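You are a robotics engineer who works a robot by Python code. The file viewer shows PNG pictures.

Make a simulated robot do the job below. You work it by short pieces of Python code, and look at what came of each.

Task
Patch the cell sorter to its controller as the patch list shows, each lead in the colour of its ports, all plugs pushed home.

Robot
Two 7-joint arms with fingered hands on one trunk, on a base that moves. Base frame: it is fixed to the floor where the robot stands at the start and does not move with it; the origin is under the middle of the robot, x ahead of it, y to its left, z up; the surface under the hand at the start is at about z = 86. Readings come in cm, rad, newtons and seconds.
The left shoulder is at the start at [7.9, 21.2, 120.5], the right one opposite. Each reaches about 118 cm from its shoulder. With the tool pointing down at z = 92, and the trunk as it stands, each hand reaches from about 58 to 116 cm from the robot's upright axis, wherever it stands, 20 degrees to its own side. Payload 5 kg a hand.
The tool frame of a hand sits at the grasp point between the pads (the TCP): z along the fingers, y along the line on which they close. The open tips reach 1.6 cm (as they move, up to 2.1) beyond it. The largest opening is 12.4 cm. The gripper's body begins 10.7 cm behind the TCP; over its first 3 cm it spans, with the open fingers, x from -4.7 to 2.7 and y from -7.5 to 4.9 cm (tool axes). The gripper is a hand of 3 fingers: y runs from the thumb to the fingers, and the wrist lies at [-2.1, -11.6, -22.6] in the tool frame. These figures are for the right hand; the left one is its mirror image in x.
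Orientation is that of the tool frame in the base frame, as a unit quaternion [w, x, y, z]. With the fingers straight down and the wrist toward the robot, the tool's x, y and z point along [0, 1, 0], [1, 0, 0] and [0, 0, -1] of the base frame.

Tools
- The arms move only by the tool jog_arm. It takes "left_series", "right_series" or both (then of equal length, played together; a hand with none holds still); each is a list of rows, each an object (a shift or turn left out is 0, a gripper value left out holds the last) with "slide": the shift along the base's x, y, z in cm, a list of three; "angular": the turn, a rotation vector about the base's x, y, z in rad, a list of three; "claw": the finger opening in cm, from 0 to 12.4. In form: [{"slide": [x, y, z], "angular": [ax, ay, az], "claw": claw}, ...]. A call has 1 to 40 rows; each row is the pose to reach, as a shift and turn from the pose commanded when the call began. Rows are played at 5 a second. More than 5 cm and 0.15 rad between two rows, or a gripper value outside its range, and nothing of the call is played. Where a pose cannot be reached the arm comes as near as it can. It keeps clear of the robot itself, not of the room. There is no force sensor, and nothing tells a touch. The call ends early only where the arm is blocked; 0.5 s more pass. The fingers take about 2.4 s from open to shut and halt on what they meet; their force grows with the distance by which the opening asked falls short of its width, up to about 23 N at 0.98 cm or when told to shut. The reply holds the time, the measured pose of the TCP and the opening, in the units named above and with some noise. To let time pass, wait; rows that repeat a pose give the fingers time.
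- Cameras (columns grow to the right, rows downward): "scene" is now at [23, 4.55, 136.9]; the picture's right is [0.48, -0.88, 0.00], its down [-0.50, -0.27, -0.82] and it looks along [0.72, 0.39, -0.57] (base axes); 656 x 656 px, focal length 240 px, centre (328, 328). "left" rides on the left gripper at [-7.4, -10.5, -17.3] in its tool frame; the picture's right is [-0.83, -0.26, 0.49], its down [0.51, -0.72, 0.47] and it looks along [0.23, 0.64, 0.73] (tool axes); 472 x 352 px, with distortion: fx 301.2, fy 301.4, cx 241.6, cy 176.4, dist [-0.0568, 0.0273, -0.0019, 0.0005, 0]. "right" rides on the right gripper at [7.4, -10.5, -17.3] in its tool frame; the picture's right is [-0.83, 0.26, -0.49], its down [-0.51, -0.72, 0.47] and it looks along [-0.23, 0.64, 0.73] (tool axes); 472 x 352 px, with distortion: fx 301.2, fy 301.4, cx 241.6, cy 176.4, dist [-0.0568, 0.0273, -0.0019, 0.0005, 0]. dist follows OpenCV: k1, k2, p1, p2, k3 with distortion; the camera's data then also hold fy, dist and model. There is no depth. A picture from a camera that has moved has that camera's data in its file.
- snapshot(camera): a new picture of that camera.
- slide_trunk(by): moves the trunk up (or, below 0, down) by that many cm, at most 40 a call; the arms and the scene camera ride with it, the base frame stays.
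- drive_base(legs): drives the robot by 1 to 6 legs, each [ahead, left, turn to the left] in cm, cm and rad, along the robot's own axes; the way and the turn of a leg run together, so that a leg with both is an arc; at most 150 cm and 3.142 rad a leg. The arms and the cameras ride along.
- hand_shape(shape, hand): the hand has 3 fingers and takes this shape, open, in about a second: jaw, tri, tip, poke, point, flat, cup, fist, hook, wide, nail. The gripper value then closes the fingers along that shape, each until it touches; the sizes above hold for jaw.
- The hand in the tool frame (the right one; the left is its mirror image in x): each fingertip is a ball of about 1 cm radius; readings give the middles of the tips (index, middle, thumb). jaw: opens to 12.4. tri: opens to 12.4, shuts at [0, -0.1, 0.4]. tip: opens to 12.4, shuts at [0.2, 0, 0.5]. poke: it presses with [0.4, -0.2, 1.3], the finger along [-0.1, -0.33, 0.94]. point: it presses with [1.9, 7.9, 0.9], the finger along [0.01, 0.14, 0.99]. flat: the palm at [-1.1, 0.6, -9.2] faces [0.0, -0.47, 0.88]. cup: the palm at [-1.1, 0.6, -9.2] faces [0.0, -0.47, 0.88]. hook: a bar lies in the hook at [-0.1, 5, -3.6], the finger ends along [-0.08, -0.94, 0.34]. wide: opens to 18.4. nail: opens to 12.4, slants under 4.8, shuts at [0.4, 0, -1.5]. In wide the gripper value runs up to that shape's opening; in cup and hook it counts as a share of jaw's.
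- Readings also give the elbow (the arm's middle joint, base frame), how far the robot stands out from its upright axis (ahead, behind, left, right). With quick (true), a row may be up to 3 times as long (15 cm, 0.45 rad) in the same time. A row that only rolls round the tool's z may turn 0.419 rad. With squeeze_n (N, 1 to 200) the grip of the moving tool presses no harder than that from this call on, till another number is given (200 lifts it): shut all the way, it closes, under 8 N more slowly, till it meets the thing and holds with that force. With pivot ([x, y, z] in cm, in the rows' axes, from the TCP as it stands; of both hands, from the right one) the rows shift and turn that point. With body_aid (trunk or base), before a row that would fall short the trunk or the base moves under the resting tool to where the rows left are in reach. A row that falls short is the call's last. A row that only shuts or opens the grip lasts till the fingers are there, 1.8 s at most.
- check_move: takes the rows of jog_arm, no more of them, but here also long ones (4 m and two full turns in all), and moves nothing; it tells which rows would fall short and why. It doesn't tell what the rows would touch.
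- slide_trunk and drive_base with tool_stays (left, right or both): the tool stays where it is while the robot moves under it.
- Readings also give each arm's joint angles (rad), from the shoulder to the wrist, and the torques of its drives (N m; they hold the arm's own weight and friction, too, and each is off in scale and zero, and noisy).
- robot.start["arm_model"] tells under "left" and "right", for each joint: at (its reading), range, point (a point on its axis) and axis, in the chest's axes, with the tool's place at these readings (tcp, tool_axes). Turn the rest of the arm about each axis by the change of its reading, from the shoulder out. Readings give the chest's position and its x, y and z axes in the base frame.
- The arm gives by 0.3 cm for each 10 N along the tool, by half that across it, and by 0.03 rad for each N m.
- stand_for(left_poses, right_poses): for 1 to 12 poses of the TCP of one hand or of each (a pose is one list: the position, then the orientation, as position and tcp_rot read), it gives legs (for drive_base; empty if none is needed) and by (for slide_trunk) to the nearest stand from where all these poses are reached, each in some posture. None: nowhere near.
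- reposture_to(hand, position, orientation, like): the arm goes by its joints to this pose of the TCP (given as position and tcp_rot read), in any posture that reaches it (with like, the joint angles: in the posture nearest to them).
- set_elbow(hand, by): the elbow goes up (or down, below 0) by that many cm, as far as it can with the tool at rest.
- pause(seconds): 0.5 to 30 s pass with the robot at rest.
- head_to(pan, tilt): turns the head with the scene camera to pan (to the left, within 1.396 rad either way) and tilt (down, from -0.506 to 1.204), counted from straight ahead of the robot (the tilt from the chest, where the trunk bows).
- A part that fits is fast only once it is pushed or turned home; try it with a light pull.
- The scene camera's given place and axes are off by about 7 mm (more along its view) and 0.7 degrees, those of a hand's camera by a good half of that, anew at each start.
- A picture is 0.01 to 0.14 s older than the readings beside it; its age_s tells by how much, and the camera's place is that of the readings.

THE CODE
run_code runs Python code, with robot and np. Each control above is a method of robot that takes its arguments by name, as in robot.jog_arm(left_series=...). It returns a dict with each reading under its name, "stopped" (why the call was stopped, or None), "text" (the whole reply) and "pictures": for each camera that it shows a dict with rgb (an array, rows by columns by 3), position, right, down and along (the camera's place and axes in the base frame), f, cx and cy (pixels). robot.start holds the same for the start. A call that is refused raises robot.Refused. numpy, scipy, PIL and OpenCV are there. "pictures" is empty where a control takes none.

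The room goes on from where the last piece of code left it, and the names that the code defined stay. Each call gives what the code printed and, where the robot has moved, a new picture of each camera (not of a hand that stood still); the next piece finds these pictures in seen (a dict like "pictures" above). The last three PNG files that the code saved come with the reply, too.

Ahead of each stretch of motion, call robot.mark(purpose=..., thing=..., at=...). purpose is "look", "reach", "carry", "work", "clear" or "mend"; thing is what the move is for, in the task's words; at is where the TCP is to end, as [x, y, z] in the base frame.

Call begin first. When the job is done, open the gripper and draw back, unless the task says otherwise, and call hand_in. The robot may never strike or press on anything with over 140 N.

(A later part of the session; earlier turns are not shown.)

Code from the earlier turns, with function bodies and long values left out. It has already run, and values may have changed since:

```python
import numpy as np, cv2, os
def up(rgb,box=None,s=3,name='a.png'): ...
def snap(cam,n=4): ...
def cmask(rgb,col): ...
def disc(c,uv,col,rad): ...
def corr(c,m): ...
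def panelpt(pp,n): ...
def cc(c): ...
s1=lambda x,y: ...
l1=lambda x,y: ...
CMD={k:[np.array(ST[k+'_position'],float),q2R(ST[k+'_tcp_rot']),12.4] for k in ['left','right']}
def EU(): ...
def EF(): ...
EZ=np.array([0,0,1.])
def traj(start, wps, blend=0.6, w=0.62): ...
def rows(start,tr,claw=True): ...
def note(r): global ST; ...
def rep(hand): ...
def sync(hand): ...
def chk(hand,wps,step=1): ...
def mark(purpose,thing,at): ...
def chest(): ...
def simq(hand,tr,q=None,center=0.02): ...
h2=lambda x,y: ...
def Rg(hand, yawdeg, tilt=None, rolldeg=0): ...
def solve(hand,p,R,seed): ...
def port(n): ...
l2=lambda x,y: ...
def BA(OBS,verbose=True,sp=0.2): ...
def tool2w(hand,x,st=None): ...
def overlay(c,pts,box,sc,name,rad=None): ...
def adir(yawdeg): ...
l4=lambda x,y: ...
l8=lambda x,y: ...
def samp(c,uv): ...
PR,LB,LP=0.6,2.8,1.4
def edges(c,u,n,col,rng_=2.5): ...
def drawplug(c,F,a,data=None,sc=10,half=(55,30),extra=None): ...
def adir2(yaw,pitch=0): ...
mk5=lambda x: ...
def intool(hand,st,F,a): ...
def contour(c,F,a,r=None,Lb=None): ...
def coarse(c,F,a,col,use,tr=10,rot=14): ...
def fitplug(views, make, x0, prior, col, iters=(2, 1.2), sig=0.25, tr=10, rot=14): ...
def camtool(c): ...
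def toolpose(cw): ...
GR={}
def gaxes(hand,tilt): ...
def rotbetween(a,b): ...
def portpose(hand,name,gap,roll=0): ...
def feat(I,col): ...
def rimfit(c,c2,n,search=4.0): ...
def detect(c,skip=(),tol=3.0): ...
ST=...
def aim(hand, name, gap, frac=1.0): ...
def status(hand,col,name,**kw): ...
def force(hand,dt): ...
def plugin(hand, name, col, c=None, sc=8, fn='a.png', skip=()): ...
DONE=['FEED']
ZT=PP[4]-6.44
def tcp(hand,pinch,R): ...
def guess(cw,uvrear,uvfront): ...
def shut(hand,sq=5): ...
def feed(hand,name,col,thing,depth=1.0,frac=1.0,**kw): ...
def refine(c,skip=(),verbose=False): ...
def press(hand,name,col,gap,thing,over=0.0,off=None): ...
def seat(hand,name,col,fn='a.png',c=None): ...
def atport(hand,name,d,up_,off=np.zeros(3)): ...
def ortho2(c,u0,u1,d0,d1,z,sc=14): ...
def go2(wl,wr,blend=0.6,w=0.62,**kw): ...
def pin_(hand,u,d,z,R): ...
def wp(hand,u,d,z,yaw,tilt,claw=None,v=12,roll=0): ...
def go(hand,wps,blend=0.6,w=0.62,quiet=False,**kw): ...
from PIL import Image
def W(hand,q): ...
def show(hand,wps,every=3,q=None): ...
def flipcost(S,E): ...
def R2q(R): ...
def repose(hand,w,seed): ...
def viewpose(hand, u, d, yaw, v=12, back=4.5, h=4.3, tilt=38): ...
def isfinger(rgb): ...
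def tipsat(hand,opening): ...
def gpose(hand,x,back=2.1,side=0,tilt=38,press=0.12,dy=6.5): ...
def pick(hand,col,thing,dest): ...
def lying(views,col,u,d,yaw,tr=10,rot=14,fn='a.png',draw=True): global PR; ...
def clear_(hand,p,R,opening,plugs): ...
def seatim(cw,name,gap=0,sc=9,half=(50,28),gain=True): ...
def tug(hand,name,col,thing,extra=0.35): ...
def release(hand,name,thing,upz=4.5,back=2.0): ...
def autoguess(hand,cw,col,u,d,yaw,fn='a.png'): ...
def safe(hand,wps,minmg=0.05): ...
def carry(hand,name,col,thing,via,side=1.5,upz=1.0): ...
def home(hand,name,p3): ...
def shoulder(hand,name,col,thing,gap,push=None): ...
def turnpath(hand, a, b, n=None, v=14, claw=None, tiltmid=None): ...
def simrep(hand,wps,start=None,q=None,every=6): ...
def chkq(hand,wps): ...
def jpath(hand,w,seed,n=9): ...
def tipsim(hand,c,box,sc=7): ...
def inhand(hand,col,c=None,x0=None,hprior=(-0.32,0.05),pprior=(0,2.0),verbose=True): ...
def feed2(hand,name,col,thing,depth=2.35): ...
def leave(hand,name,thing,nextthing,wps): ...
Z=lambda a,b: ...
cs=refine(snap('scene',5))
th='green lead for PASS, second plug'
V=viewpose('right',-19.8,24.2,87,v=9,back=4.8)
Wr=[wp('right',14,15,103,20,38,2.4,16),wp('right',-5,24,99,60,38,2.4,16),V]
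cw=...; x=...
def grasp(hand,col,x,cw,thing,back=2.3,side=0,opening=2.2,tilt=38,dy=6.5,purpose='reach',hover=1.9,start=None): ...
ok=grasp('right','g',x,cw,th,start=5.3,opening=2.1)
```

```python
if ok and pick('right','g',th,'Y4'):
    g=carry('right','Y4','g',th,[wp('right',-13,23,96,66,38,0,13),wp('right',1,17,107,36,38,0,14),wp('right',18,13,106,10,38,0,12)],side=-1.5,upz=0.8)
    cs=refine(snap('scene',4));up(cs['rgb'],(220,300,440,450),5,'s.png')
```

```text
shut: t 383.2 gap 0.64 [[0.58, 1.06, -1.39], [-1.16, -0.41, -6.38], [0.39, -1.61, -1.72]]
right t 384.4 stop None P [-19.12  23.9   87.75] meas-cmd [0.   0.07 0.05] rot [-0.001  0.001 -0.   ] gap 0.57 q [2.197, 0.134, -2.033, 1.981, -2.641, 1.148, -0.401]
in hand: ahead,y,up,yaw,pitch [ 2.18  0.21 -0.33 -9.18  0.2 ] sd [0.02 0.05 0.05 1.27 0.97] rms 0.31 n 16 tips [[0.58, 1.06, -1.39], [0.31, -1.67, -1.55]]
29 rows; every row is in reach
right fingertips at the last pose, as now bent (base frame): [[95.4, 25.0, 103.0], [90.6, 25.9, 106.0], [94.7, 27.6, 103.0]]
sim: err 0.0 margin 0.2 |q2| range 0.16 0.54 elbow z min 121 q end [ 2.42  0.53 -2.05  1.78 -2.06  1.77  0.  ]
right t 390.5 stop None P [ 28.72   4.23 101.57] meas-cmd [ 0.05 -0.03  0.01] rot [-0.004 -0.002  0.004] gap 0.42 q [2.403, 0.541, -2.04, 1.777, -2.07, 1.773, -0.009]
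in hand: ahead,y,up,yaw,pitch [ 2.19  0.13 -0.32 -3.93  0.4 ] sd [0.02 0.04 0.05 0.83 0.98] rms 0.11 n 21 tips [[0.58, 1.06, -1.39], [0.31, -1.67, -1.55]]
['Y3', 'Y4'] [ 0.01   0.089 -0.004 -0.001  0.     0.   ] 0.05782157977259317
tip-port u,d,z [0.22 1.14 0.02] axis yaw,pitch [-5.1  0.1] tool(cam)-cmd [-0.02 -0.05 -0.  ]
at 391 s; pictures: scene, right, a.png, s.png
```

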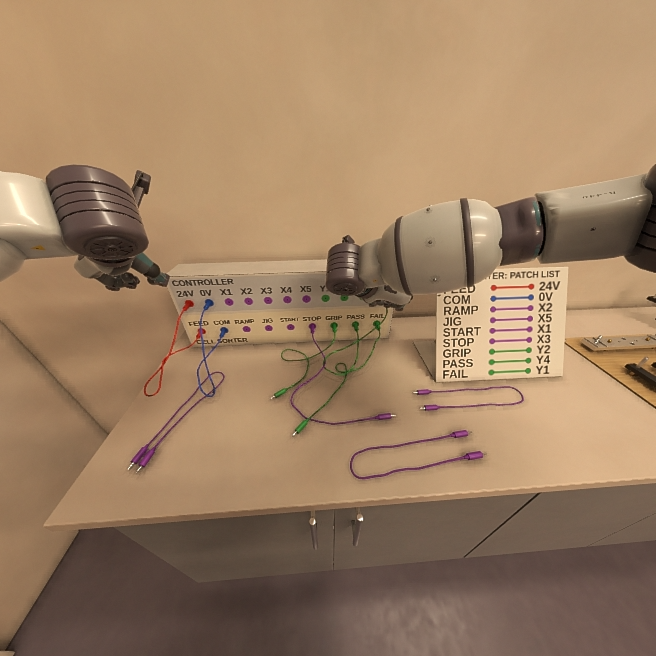

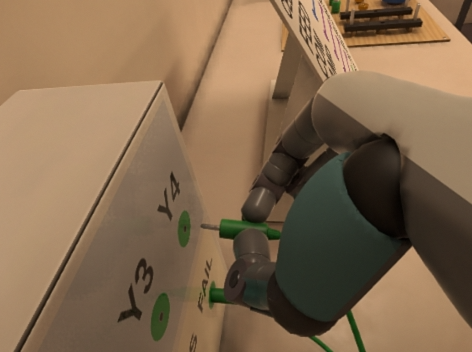

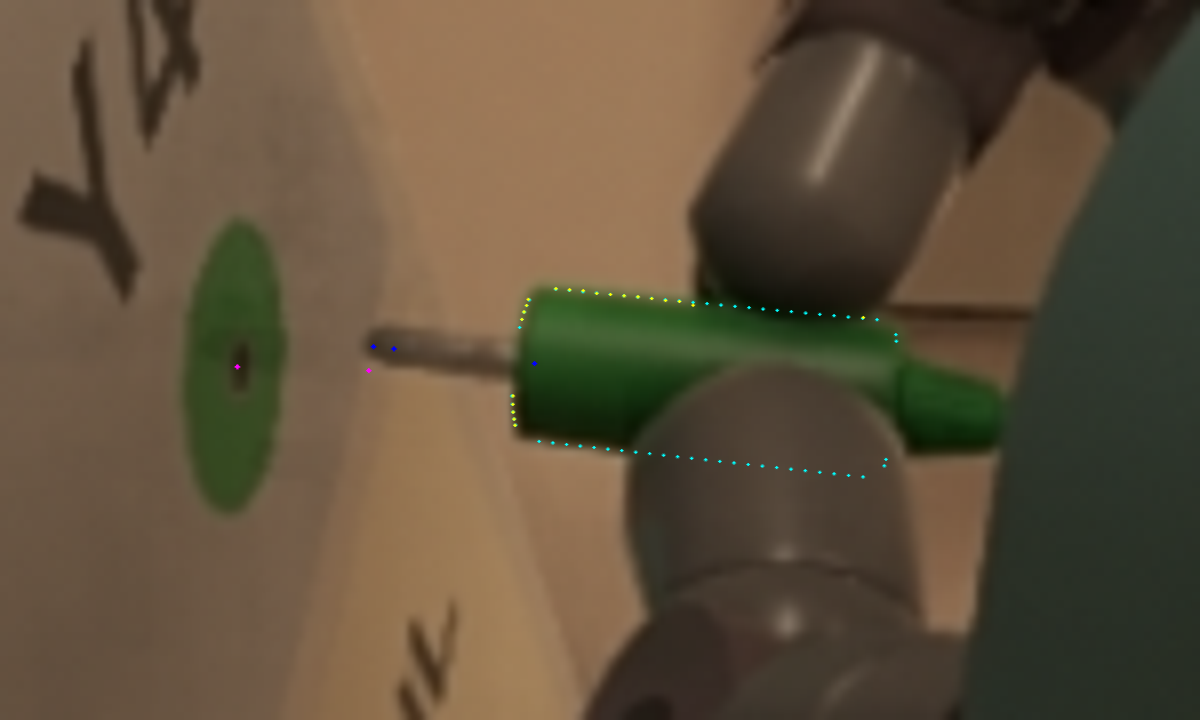

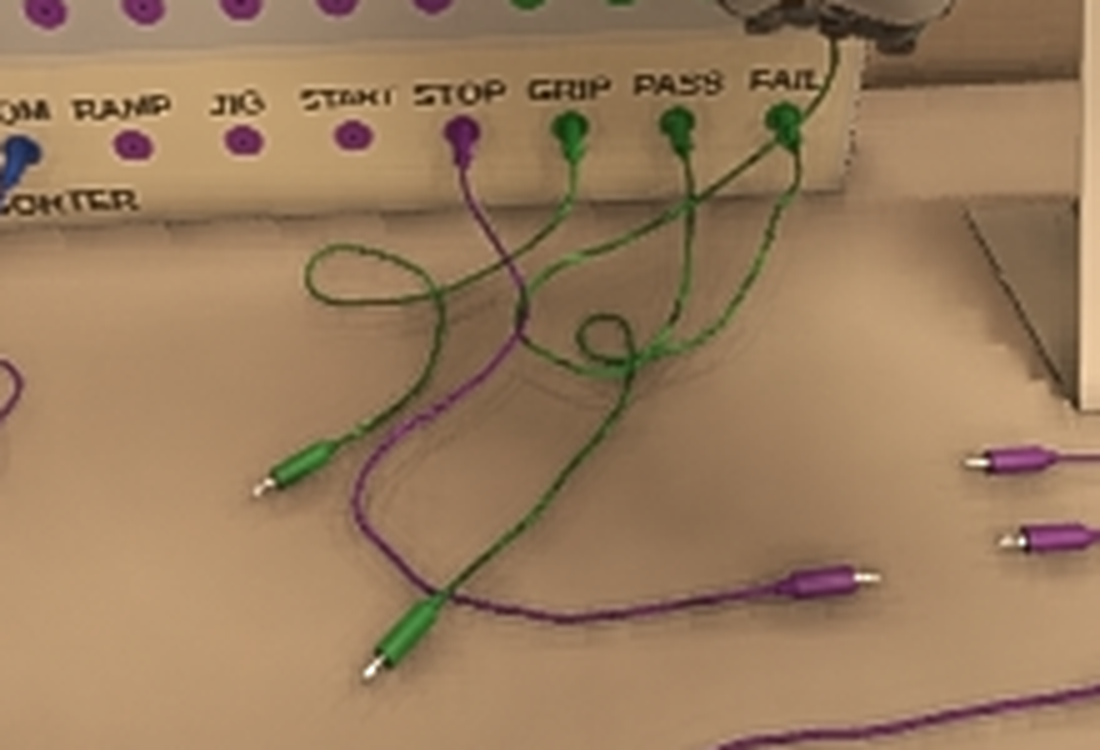

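```python
feed2('right','Y4','g',th,depth=2.42)
```

```text
right t 392.4 stop None P [ 28.69   2.62 101.5 ] meas-cmd [-0.03  0.11 -0.05] rot [-0.001 -0.001 -0.001] gap 0.44 q [2.405, 0.557, -2.049, 1.77, -2.119, 1.703, -0.086]
in hand: ahead,y,up,yaw,pitch [ 2.08 -0.03 -0.32 -1.69  0.17] sd [0.02 0.03 0.05 0.73 0.98] rms 0.1 n 18 tips [[0.58, 1.06, -1.39], [0.34, -1.56, -1.68]]
entered [-0.02 -0.32  0.01] force [ 0.5  3.8 -0.9]
right t 394.4 stop None P [ 28.76   1.01 101.69] meas-cmd [0.04 0.33 0.14] rot [-0.002 -0.001 -0.002] gap 0.29 q [2.4, 0.536, -2.058, 1.717, -2.115, 1.677, -0.106]
force [ 0.1  9.4 -0.2] [[1.0, 0.93, -1.37], [-1.19, -0.18, -7.1], [0.12, -1.48, -1.71]]
['Y3'] [ 0.025  0.029 -0.011 -0.     0.    -0.   ] 0.009597070470988456
at 395 s; pictures: scene, right, b.png, a.png
```

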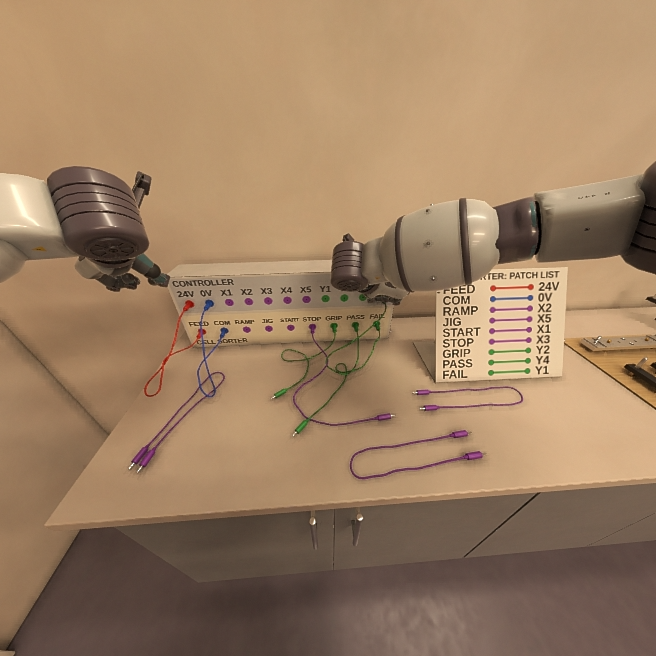

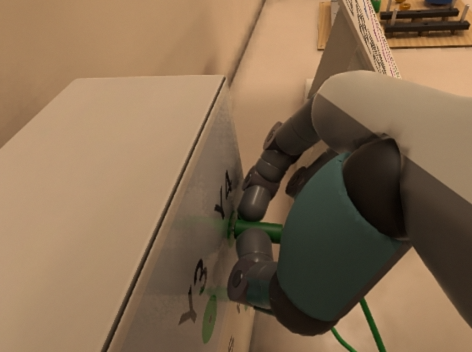

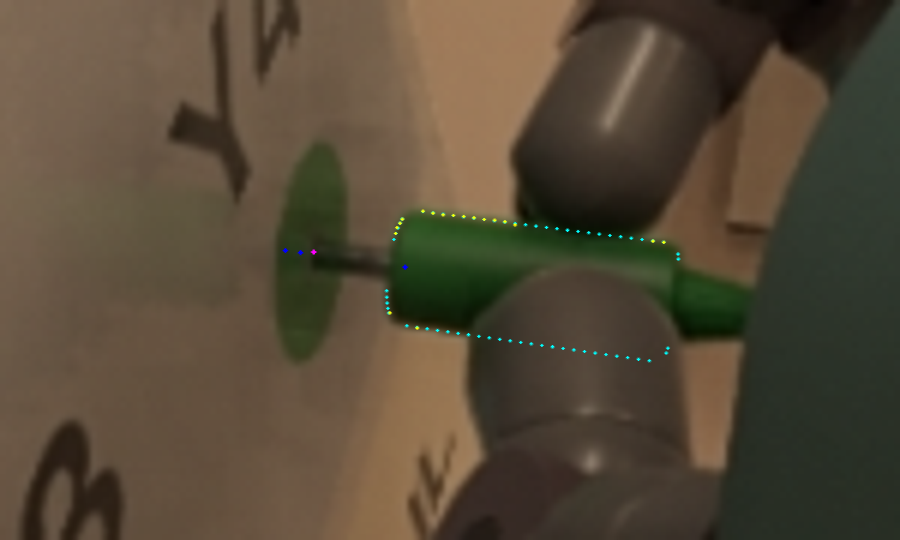

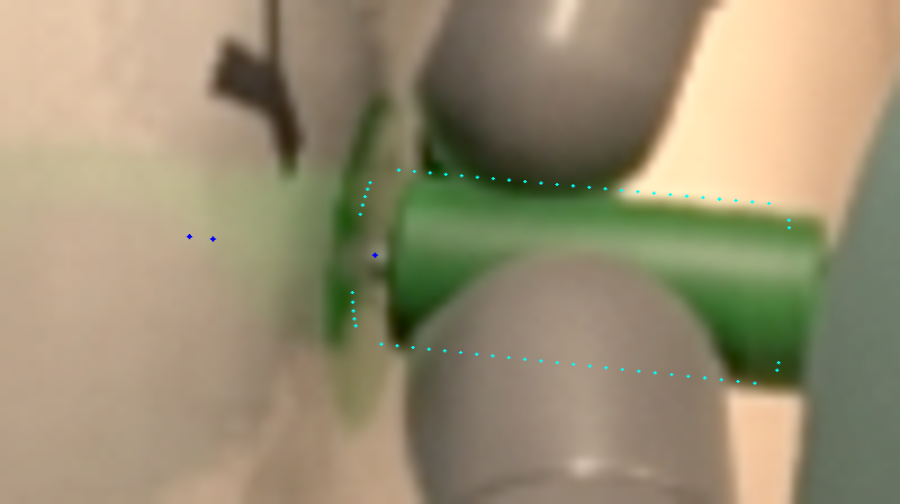

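```python
shoulder('right','Y4','g',th,0.28)
```

```text
right t 396.2 stop None P [ 28.86   3.22 101.39] meas-cmd [ 0.06 -0.16  0.01] rot [-0.001 -0.001 -0.001] gap 0.32 q [2.409, 0.562, -2.056, 1.792, -2.117, 1.707, -0.07]
[[0.61, 0.99, -1.42], [-1.16, -0.46, -6.45], [0.37, -1.54, -1.65]]
right t 398.3 stop None P [ 28.72   2.68 101.69] meas-cmd [-0.09  0.42  0.31] rot [ 0.    -0.004  0.003] gap 0.2 q [2.405, 0.555, -2.054, 1.772, -2.119, 1.698, -0.082]
force [ 0.  11.9 -3. ] [[0.57, 1.11, -1.4], [-1.21, -0.26, -7.08], [-0.04, -1.54, -1.66]]
['Y3'] [ 0.039 -0.006  0.011  0.     0.    -0.   ] 0.013220344626716951
at 398 s; pictures: scene, right, a.png
```

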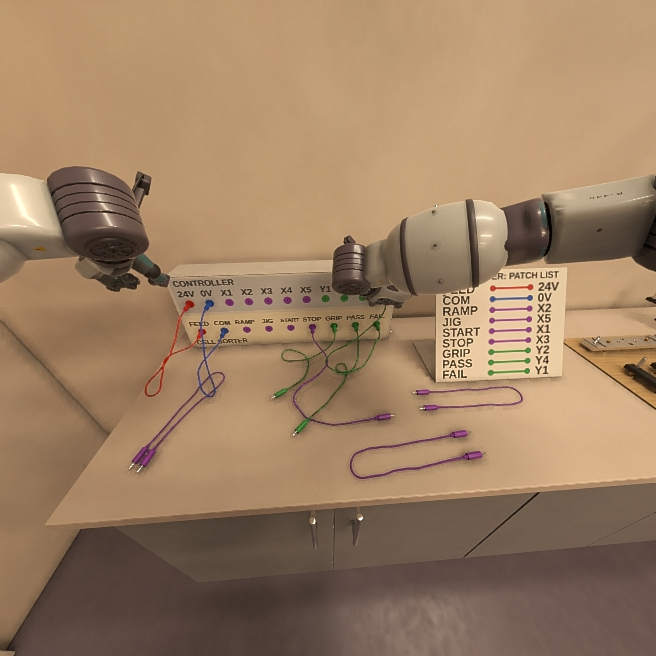

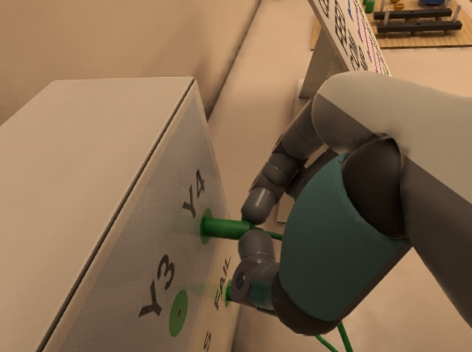

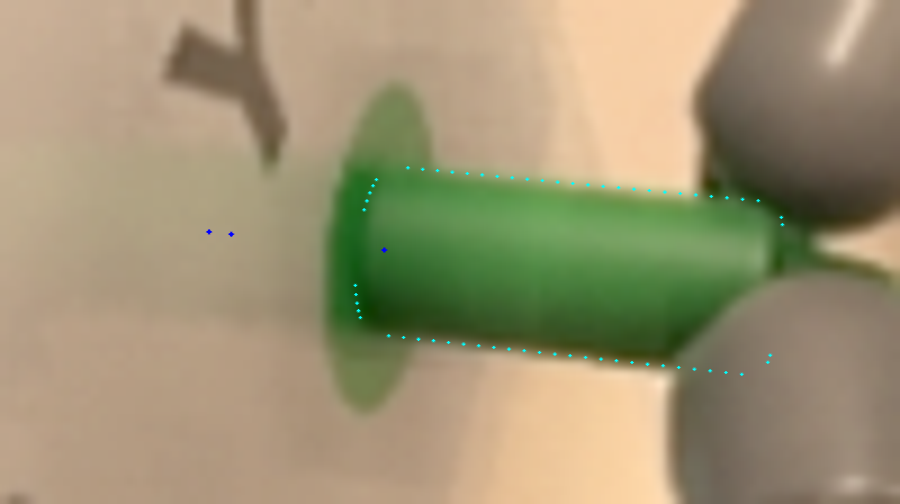

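```python
Image.fromarray(tug('right','Y4','g',th,0.5)).save('a.png')
cs=refine(snap('scene',5));Image.fromarray(ortho2(cs,-25,45,-2,45,ZT+0.6,18)).save('o.png')
```

```text
right t 399.4 stop None P [ 28.79   3.11 101.43] meas-cmd [-0.01 -0.07  0.05] rot [-0.001 -0.001  0.001] gap 0.18 q [2.405, 0.56, -2.053, 1.787, -2.119, 1.707, -0.073]
pull force [ 0.5 -2.   0.5]
['Y3'] [-0.046  0.05  -0.033 -0.    -0.     0.   ] 0.016776792506277616
at 399 s; pictures: scene, right, a.png, o.png
```

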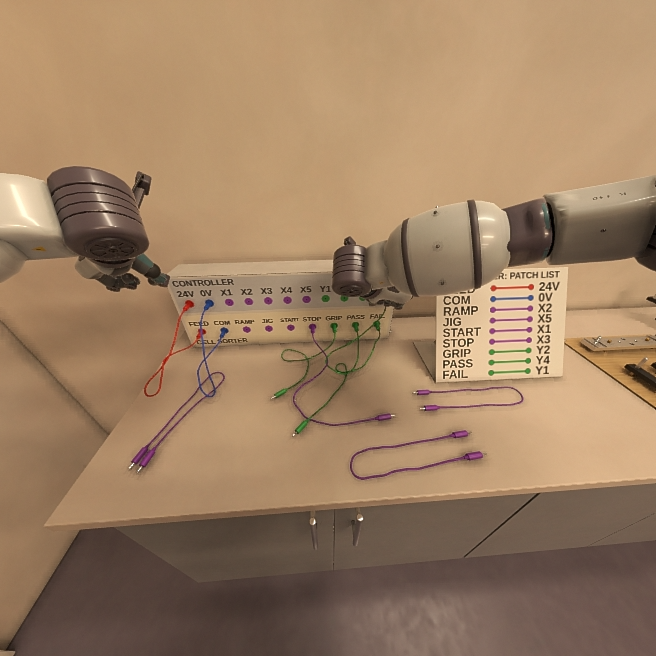

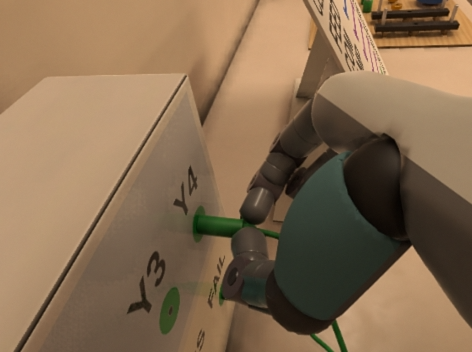

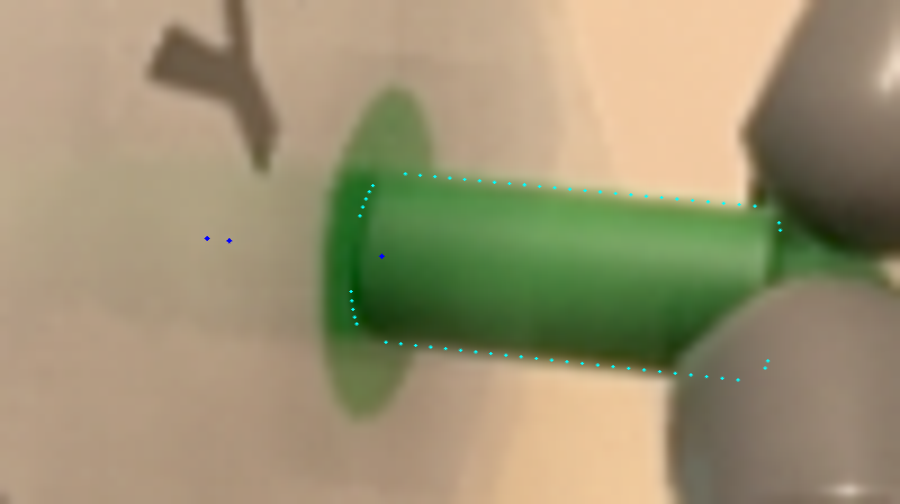

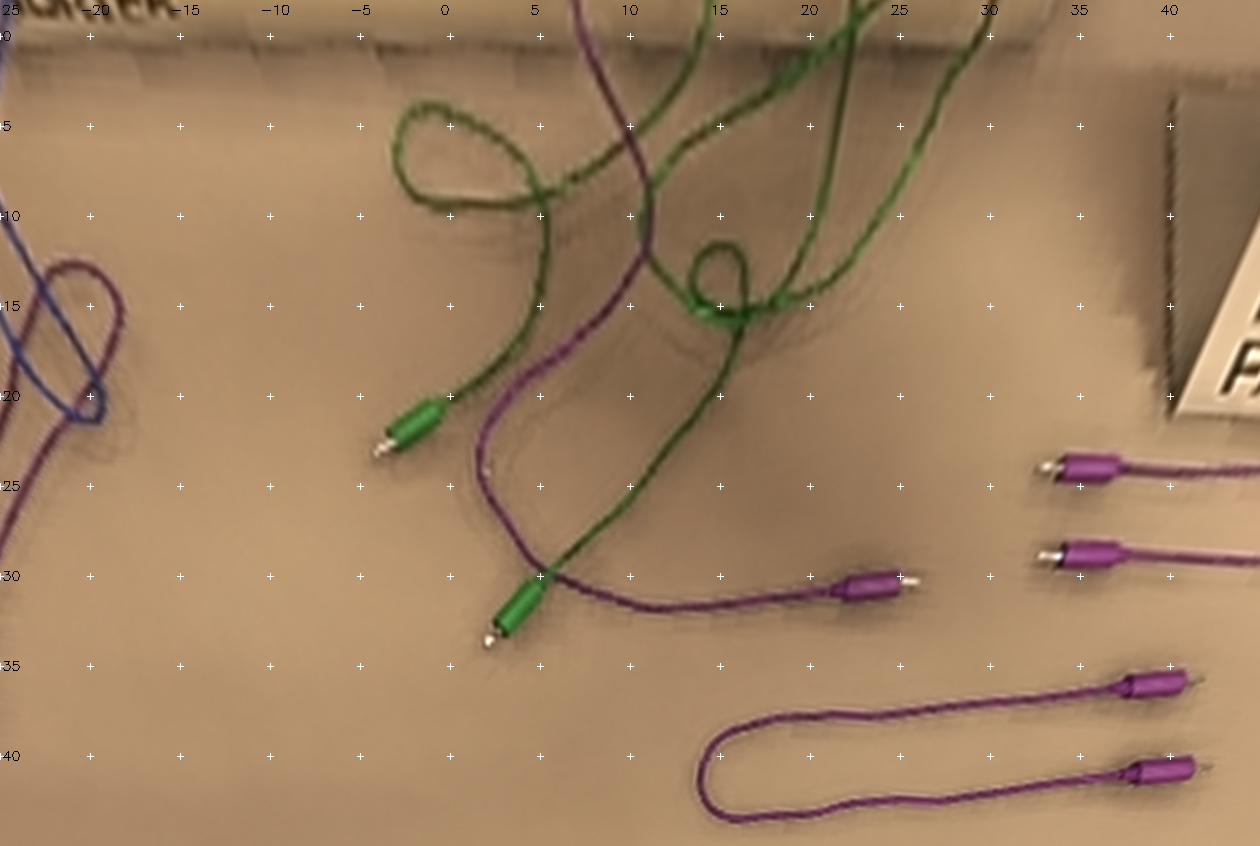

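```python
DONE.append('Y4');th='green lead for GRIP, second plug'
V=viewpose('right',-2,21.6,130,v=9)
Wr=[wp('right',20,15,110,35,38,2.4,16),wp('right',7,20,103,85,36,2.4,16),wp('right',2.5,19.5,95,115,38,2.4,12),V]
o=show('right',[(CMD['right'][0]+EZ*4.5-EF()*2,None,2.4,9)]+Wr,5)
if leave('right','Y4','green lead',th,Wr):
    cw=refine(snap('right'),verbose=True);x=autoguess('right',cw,'g',-2,21.6,130,fn='b.png')
```

```text
0 [ 29.   3. 102.] [ 2.4   0.57 -2.03  1.79 -2.13  1.72 -0.08] e 0.0 mg 0.29 elb [ 52.  40. 132.] wr [ 16.  18. 118.]
5 [ 26.   8. 107.] [ 2.45  0.66 -1.96  1.98 -2.16  1.72 -0.19] e 0.0 mg 0.29 elb [ 56.  42. 134.] wr [ 17.  25. 123.]
10 [ 18.  15. 108.] [ 2.32  0.83 -1.75  2.25 -2.34  1.49 -0.6 ] e 0.0 mg 0.27 elb [ 62.  46. 128.] wr [ 19.  34. 124.]
15 [  9.  19. 103.] [ 2.06  0.86 -1.56  2.24 -2.37  1.11 -1.12] e 0.0 mg 0.27 elb [ 63.  46. 120.] wr [ 21.  34. 120.]
20 [ 3. 20. 95.] [ 1.88  0.8  -1.52  2.01 -1.97  0.68 -1.94] e 0.0 mg 0.5 elb [ 61.  45. 113.] wr [ 21.  26. 112.]
25 [ 1. 19. 89.] [ 1.78  0.71 -1.49  1.82 -1.6   0.64 -2.52] e 0.0 mg 0.48 elb [ 58.  43. 109.] wr [ 20.  20. 106.]
25 [ 1. 19. 89.] [ 1.78  0.71 -1.49  1.82 -1.6   0.64 -2.52] e 0.0 mg 0.48 elb [ 58.  43. 109.] wr [ 20.  20. 106.]
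29 rows; every row is in reach
right fingertips at the last pose, as now bent (base frame): [[74.2, 49.0, 90.6], [77.2, 44.8, 93.9], [72.9, 46.8, 90.5]]
sim: err 0.0 margin 0.25 |q2| range 0.57 0.87 elbow z min 109 q end [ 1.78  0.71 -1.49  1.82 -1.6   0.64 -2.52]
right t 407.4 stop None P [ 0.77 19.08 89.12] meas-cmd [-0.08  0.02  0.07] rot [0.004 0.002 0.002] gap 2.23 q [2.519, 0.412, -2.517, 1.822, -2.218, -0.188, -1.405]
['RAMP', 'JIG', 'START'] [-0.127 -0.058  0.063  0.    -0.001 -0.   ] 0.09507891031165627
front face u,d,yaw [ -3.17  22.54 126.31] sd [0.01 0.01 0.24] rms 0.21 n [62] edge excess px [0.12 0.13]
at 407 s; pictures: scene, right, b.png
```

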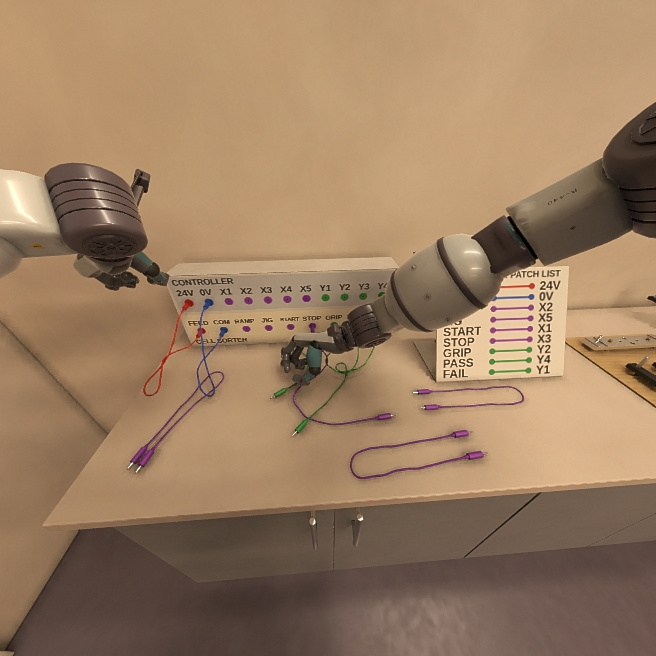

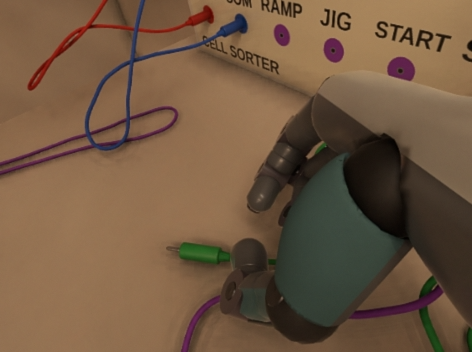

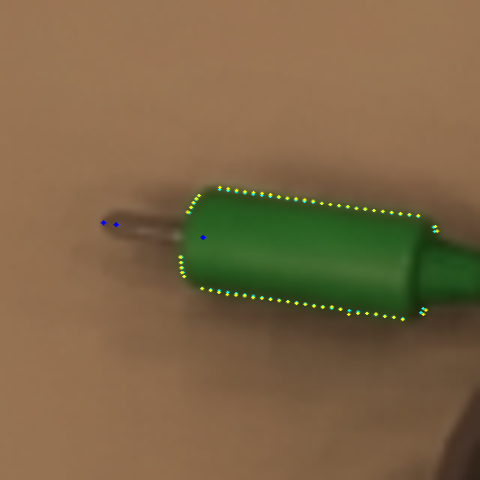

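```python
def aim(hand,name,gap,frac=1.0):
    # commanded pose that puts the pin tip 'gap' before the port; the hand keeps near its best-gripping yaw
    g=GR[hand];x=g['x'];Y=np.array([0,1.,0]);dy=np.radians(np.clip(-7-x[3],-3.5,0))
    a2=g['a']+dy*(Y-(Y@g['a'])*g['a']);a2/=np.linalg.norm(a2)
    dR=rotbetween(g['Rw']@a2,EF());R=dR@g['Rw'];piv=g['F']-g['a']*x[0]
    w=np.clip((0.0-gap)/1.0,0,1);tip_t=piv+((1-w)*g['a']+w*a2)*(x[0]+LP)
    p=port(name)-EF()*gap-R@tip_t
    return g['cmd'][0]+p-g['pw'],dR@g['cmd'][1]
pg,R=gpose('right',x,2.3);r=chk('right',[(pg+EZ*1.9,R,2.2,7),(pg,None,2.2,3)])
if 'every row' in r['text'] and grasp('right','g',x,cw,th) and pick('right','g',th,'Y2'):
    g=carry('right','Y2','g',th,[wp('right',0,20,97,100,38,0,13),wp('right',6,17,106,55,38,0,14),wp('right',13,12,106.5,15,38,0,12)],side=-1.0,upz=1.0)
```

```text
10 rows; every row is in reach
right fingertips at the last pose, as now bent (base frame): [[72.0, 51.6, 86.9], [73.1, 46.9, 89.2], [69.2, 48.2, 86.9]]
right t 409.4 stop None P [-1.94 21.59 85.63] meas-cmd [-0.05  0.05  0.14] rot [-0.003  0.003  0.004] gap 2.26 q [2.325, 0.515, -2.29, 1.881, -2.236, 0.07, -1.494]
off [-0.04 -0.06  0.02] dz 0.14 [[0.55, 2.17, -1.44], [-1.29, -0.56, -5.73], [0.42, -2.08, -1.75]]
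shut: t 410.2 gap 1.0 [[0.57, 1.27, -1.37], [-1.29, -0.56, -5.73], [0.38, -1.75, -1.63]]
right t 411.4 stop None P [-1.76 21.63 87.69] meas-cmd [ 0.13  0.09 -0.  ] rot [0.    0.002 0.003] gap 0.53 q [2.375, 0.511, -2.309, 1.901, -2.21, 0.061, -1.485]
in hand: ahead,y,up,yaw,pitch [  2.16   0.04  -0.31 -10.32   0.23] sd [0.02 0.04 0.05 0.91 0.95] rms 0.21 n 24 tips [[0.59, 1.08, -1.42], [0.36, -1.63, -1.69]]
26 rows; every row is in reach
right fingertips at the last pose, as now bent (base frame): [[92.1, 35.8, 102.9], [87.3, 36.7, 105.8], [91.4, 38.5, 102.9]]
sim: err 0.0 margin 0.19 |q2| range 0.29 0.74 elbow z min 113 q end [ 2.44  0.29 -2.09  1.66 -1.9   1.77  0.11]
right t 417.1 stop None P [ 17.38   4.3  101.44] meas-cmd [-0.05  0.07 -0.02] rot [0.004 0.003 0.001] gap 0.43 q [2.433, 0.298, -2.075, 1.663, -1.904, 1.777, 0.11]
in hand: ahead,y,up,yaw,pitch [ 2.15  0.05 -0.3  -4.34  0.68] sd [0.02 0.04 0.05 0.96 1.03] rms 0.11 n 22 tips [[0.65, 0.98, -1.35], [0.41, -1.58, -1.56]]
['Y1', 'Y2', 'Y3'] [ 0.007 -0.021 -0.039  0.     0.001  0.001] 0.09203963421805383
tip-port u,d,z [ 0.26  1.14 -0.06] axis yaw,pitch [-5.9  0.4] tool(cam)-cmd [-0.11  0.02 -0.05]
at 417 s; pictures: scene, right, a.png
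```

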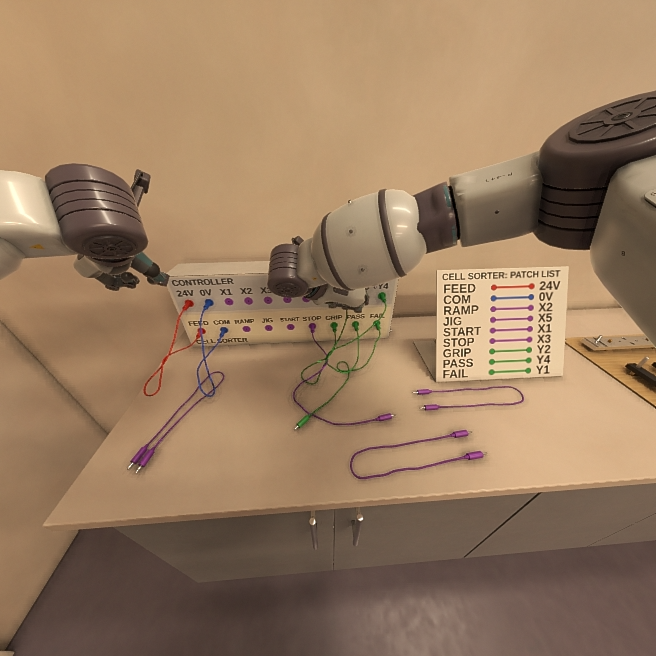

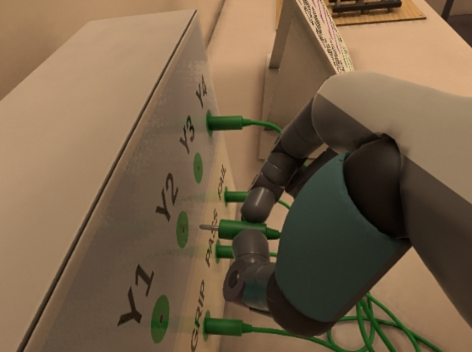

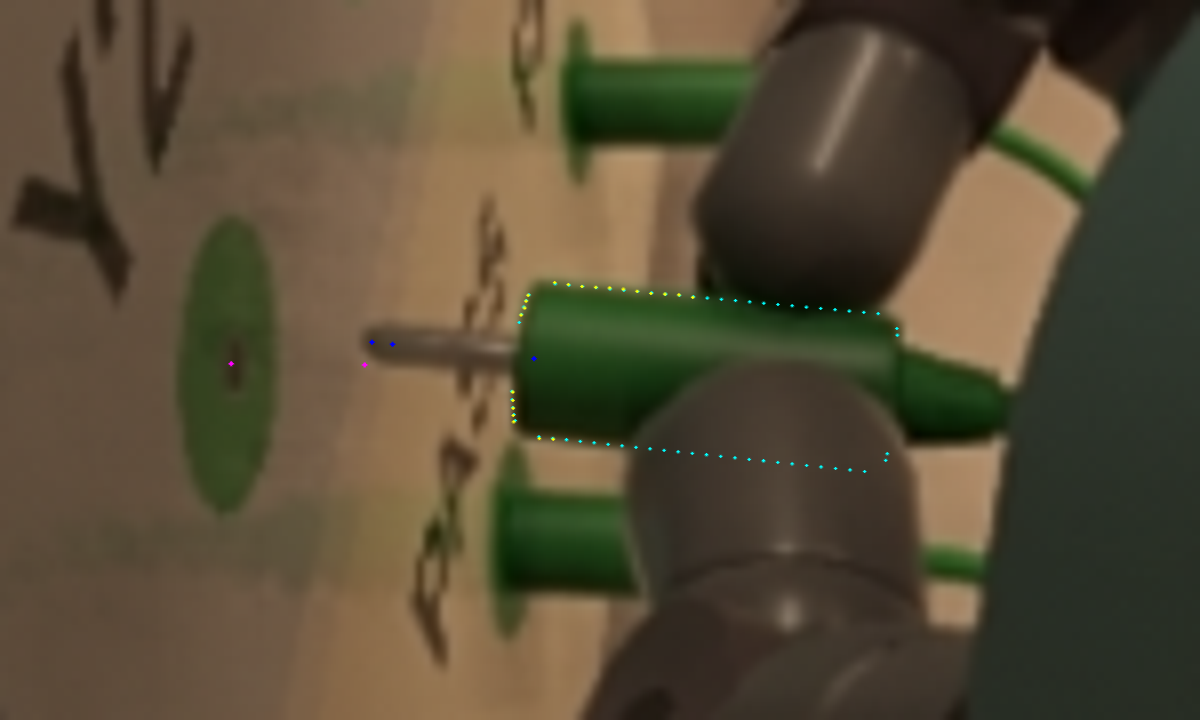

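```python
feed2('right','Y2','g',th,depth=2.42)
```

```text
right t 418.8 stop None P [ 17.5    2.51 101.49] meas-cmd [ 0.06  0.01 -0.05] rot [ 0.002  0.001 -0.004] gap 0.44 q [2.433, 0.304, -2.082, 1.641, -1.937, 1.733, 0.045]
in hand: ahead,y,up,yaw,pitch [ 2.11  0.   -0.32 -5.59  0.19] sd [0.02 0.04 0.05 0.79 1.  ] rms 0.26 n 15 tips [[0.66, 1.04, -1.45], [0.26, -1.55, -1.65]]
entered [-0.02 -0.4  -0.  ] force [-0.2  1.5  1.2]
right t 420.6 stop None P [ 17.34   1.3  101.72] meas-cmd [-0.17  0.62  0.18] rot [ 0.004 -0.003 -0.002] gap 0.25 q [2.424, 0.293, -2.082, 1.597, -1.943, 1.719, 0.016]
force [ 0.3 16.1 -0.7] [[0.78, 0.98, -1.29], [-1.28, -0.33, -7.1], [0.06, -1.51, -1.76]]
at 421 s; pictures: scene, right, b.png, a.png
```

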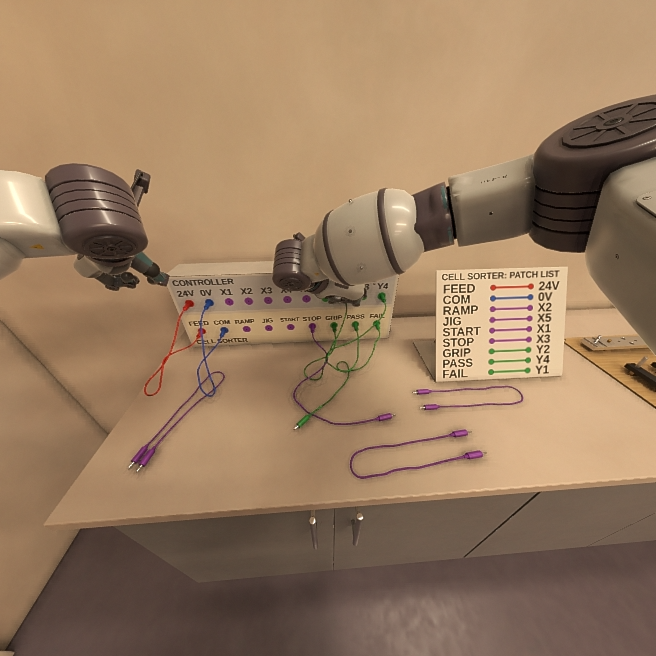

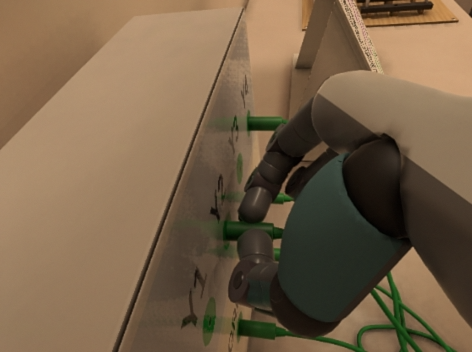

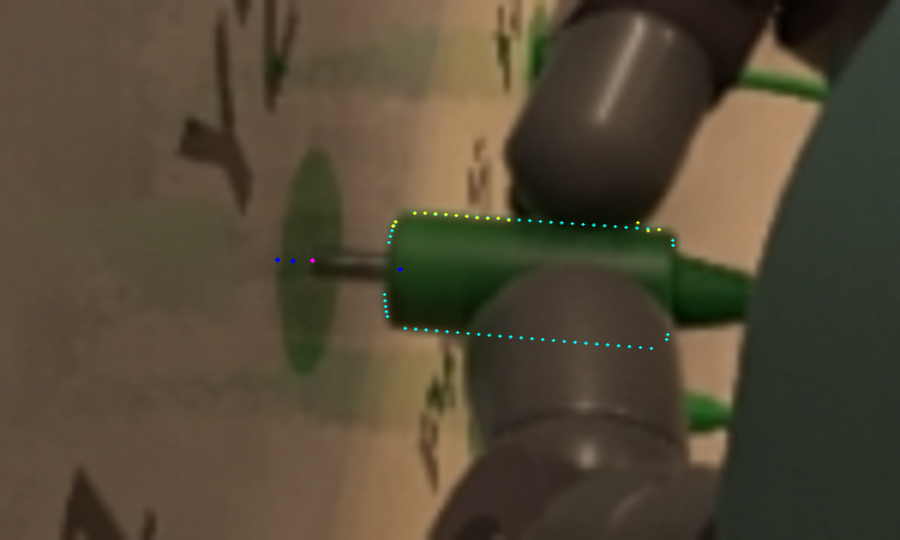

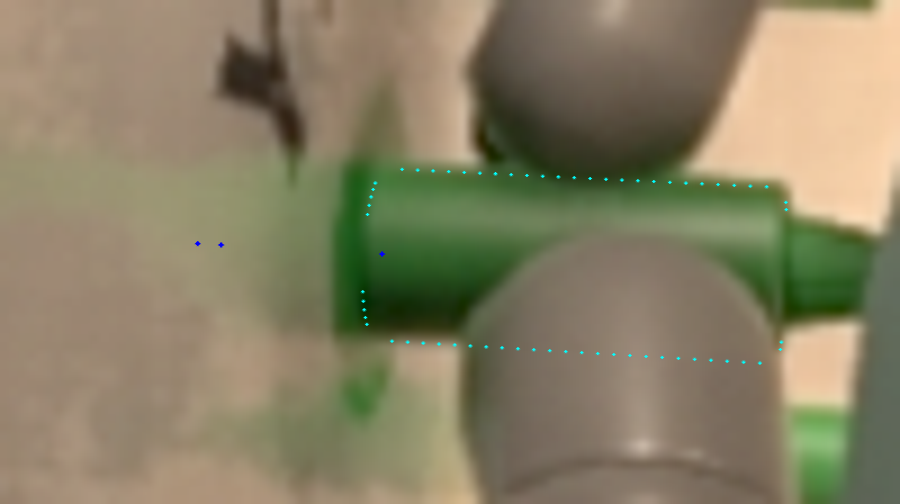

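```python
Image.fromarray(tug('right','Y2','g',th,0.4)).save('a.png')
cs=refine(snap('scene',5));Image.fromarray(ortho2(cs,-25,45,-2,45,ZT+0.6,18)).save('o.png')
```

```text
right t 421.8 stop None P [ 17.4    1.51 101.53] meas-cmd [-0.11 -0.18 -0.01] rot [ 0.003 -0.001  0.   ] gap 0.23 q [2.428, 0.298, -2.08, 1.613, -1.943, 1.724, 0.024]
pull force [ 0.9 -5.6 -0. ]
['Y1'] [ 0.023  0.094 -0.038 -0.001  0.    -0.   ] 0.027694287149358843
at 422 s; pictures: scene, a.png, o.png
```

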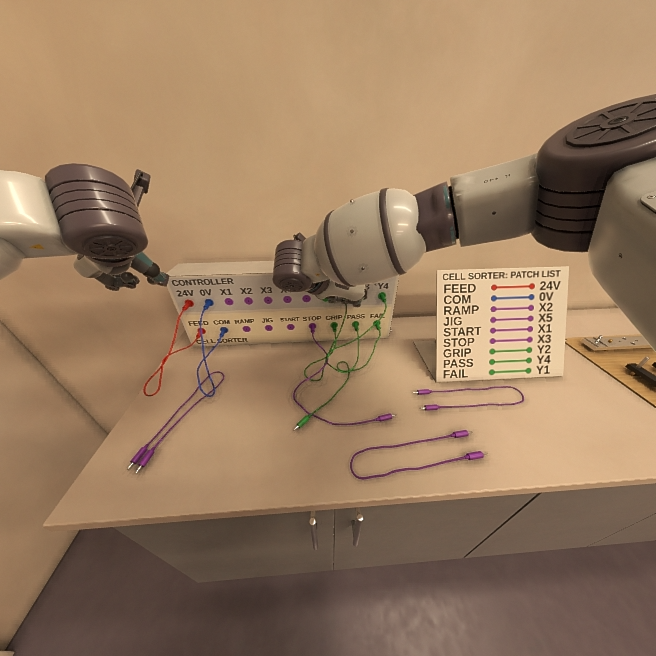

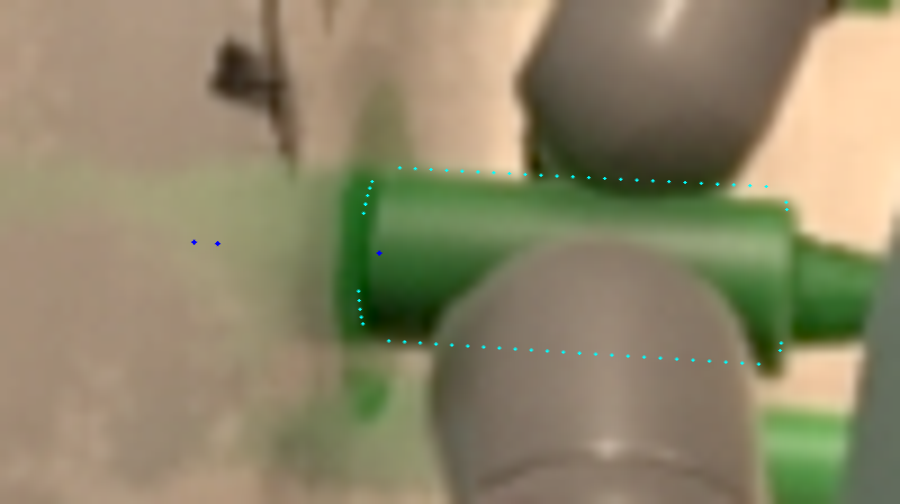

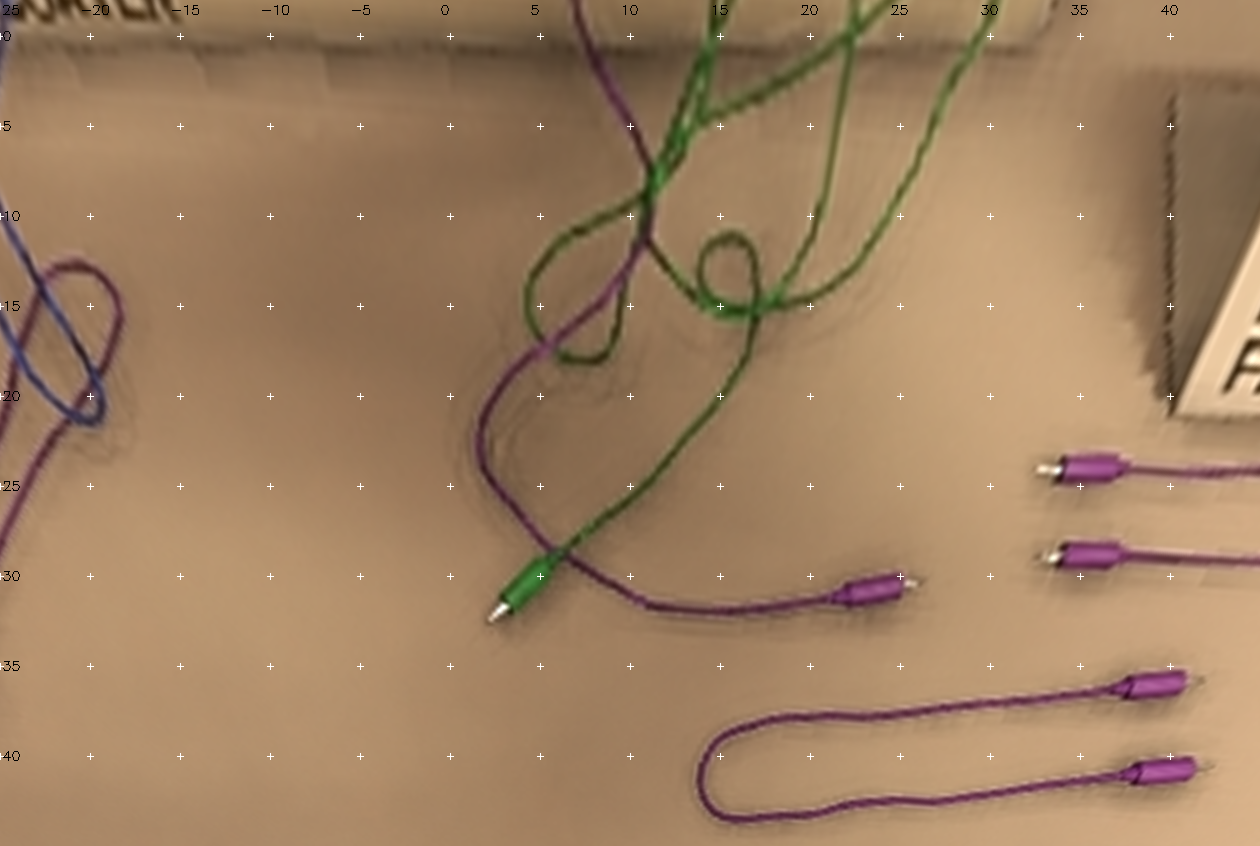

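```python
DONE.append('Y2');th='green lead for FAIL, second plug'
V=viewpose('right',4.4,30.4,137,v=9)
Wr=[wp('right',14,15,110,35,38,2.4,16),wp('right',9,24,104,85,36,2.4,16),wp('right',8,27,96,118,38,2.4,12),V]
o=show('right',[(CMD['right'][0]+EZ*4.5-EF()*2,None,2.4,9)]+Wr,5)
if leave('right','Y2','green lead',th,Wr):
    cw=refine(snap('right'),verbose=True);x=autoguess('right',cw,'g',4.4,30.4,137,fn='b.png')
```

```text
0 [ 18.   2. 102.] [ 2.43  0.31 -2.07  1.62 -1.95  1.74  0.02] e 0.0 mg 0.27 elb [ 41.  35. 134.] wr [  4.  16. 118.]
5 [ 16.   7. 107.] [ 2.5   0.41 -2.01  1.85 -2.    1.73 -0.06] e 0.0 mg 0.28 elb [ 45.  38. 137.] wr [  6.  23. 123.]
10 [ 13.  15. 108.] [ 2.4   0.69 -1.82  2.21 -2.29  1.54 -0.46] e 0.0 mg 0.3 elb [ 57.  43. 131.] wr [ 14.  34. 124.]
15 [ 10.  22. 104.] [ 2.11  0.89 -1.59  2.32 -2.36  1.16 -1.04] e 0.0 mg 0.19 elb [ 64.  47. 121.] wr [ 21.  37. 121.]
20 [ 8. 26. 97.] [ 1.88  0.97 -1.5   2.21 -1.99  0.71 -1.89] e 0.0 mg 0.31 elb [ 66.  51. 114.] wr [ 26.  32. 113.]
25 [ 7. 28. 89.] [ 1.71  0.89 -1.44  2.01 -1.51  0.69 -2.68] e 0.0 mg 0.33 elb [ 64.  49. 109.] wr [ 26.  26. 106.]
26 [ 7. 28. 89.] [ 1.68  0.89 -1.4   2.01 -1.51  0.71 -2.7 ] e 0.0 mg 0.3 elb [ 64.  50. 108.] wr [ 26.  26. 106.]
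30 rows; every row is in reach
right fingertips at the last pose, as now bent (base frame): [[67.8, 40.8, 90.6], [71.4, 37.0, 93.8], [66.6, 38.3, 90.6]]
sim: err 0.0 margin 0.19 |q2| range 0.3 0.97 elbow z min 108 q end [ 1.68  0.89 -1.4   2.01 -1.5   0.71 -2.7 ]
right t 430.1 stop None P [ 6.91 27.56 89.15] meas-cmd [-0.01  0.03  0.1 ] rot [ 0.     0.001 -0.001] gap 2.35 q [2.559, 0.578, -2.56, 2.005, -2.51, -0.202, -1.316]
['JIG', 'START'] [-0.052 -0.056  0.015  0.001 -0.001 -0.001] 0.07684462203286557
front face u,d,yaw [  3.2   31.62 134.65] sd [0.01 0.01 0.26] rms 0.24 n [62] edge excess px [0.2 0.2]
at 430 s; pictures: scene, right, b.png
```

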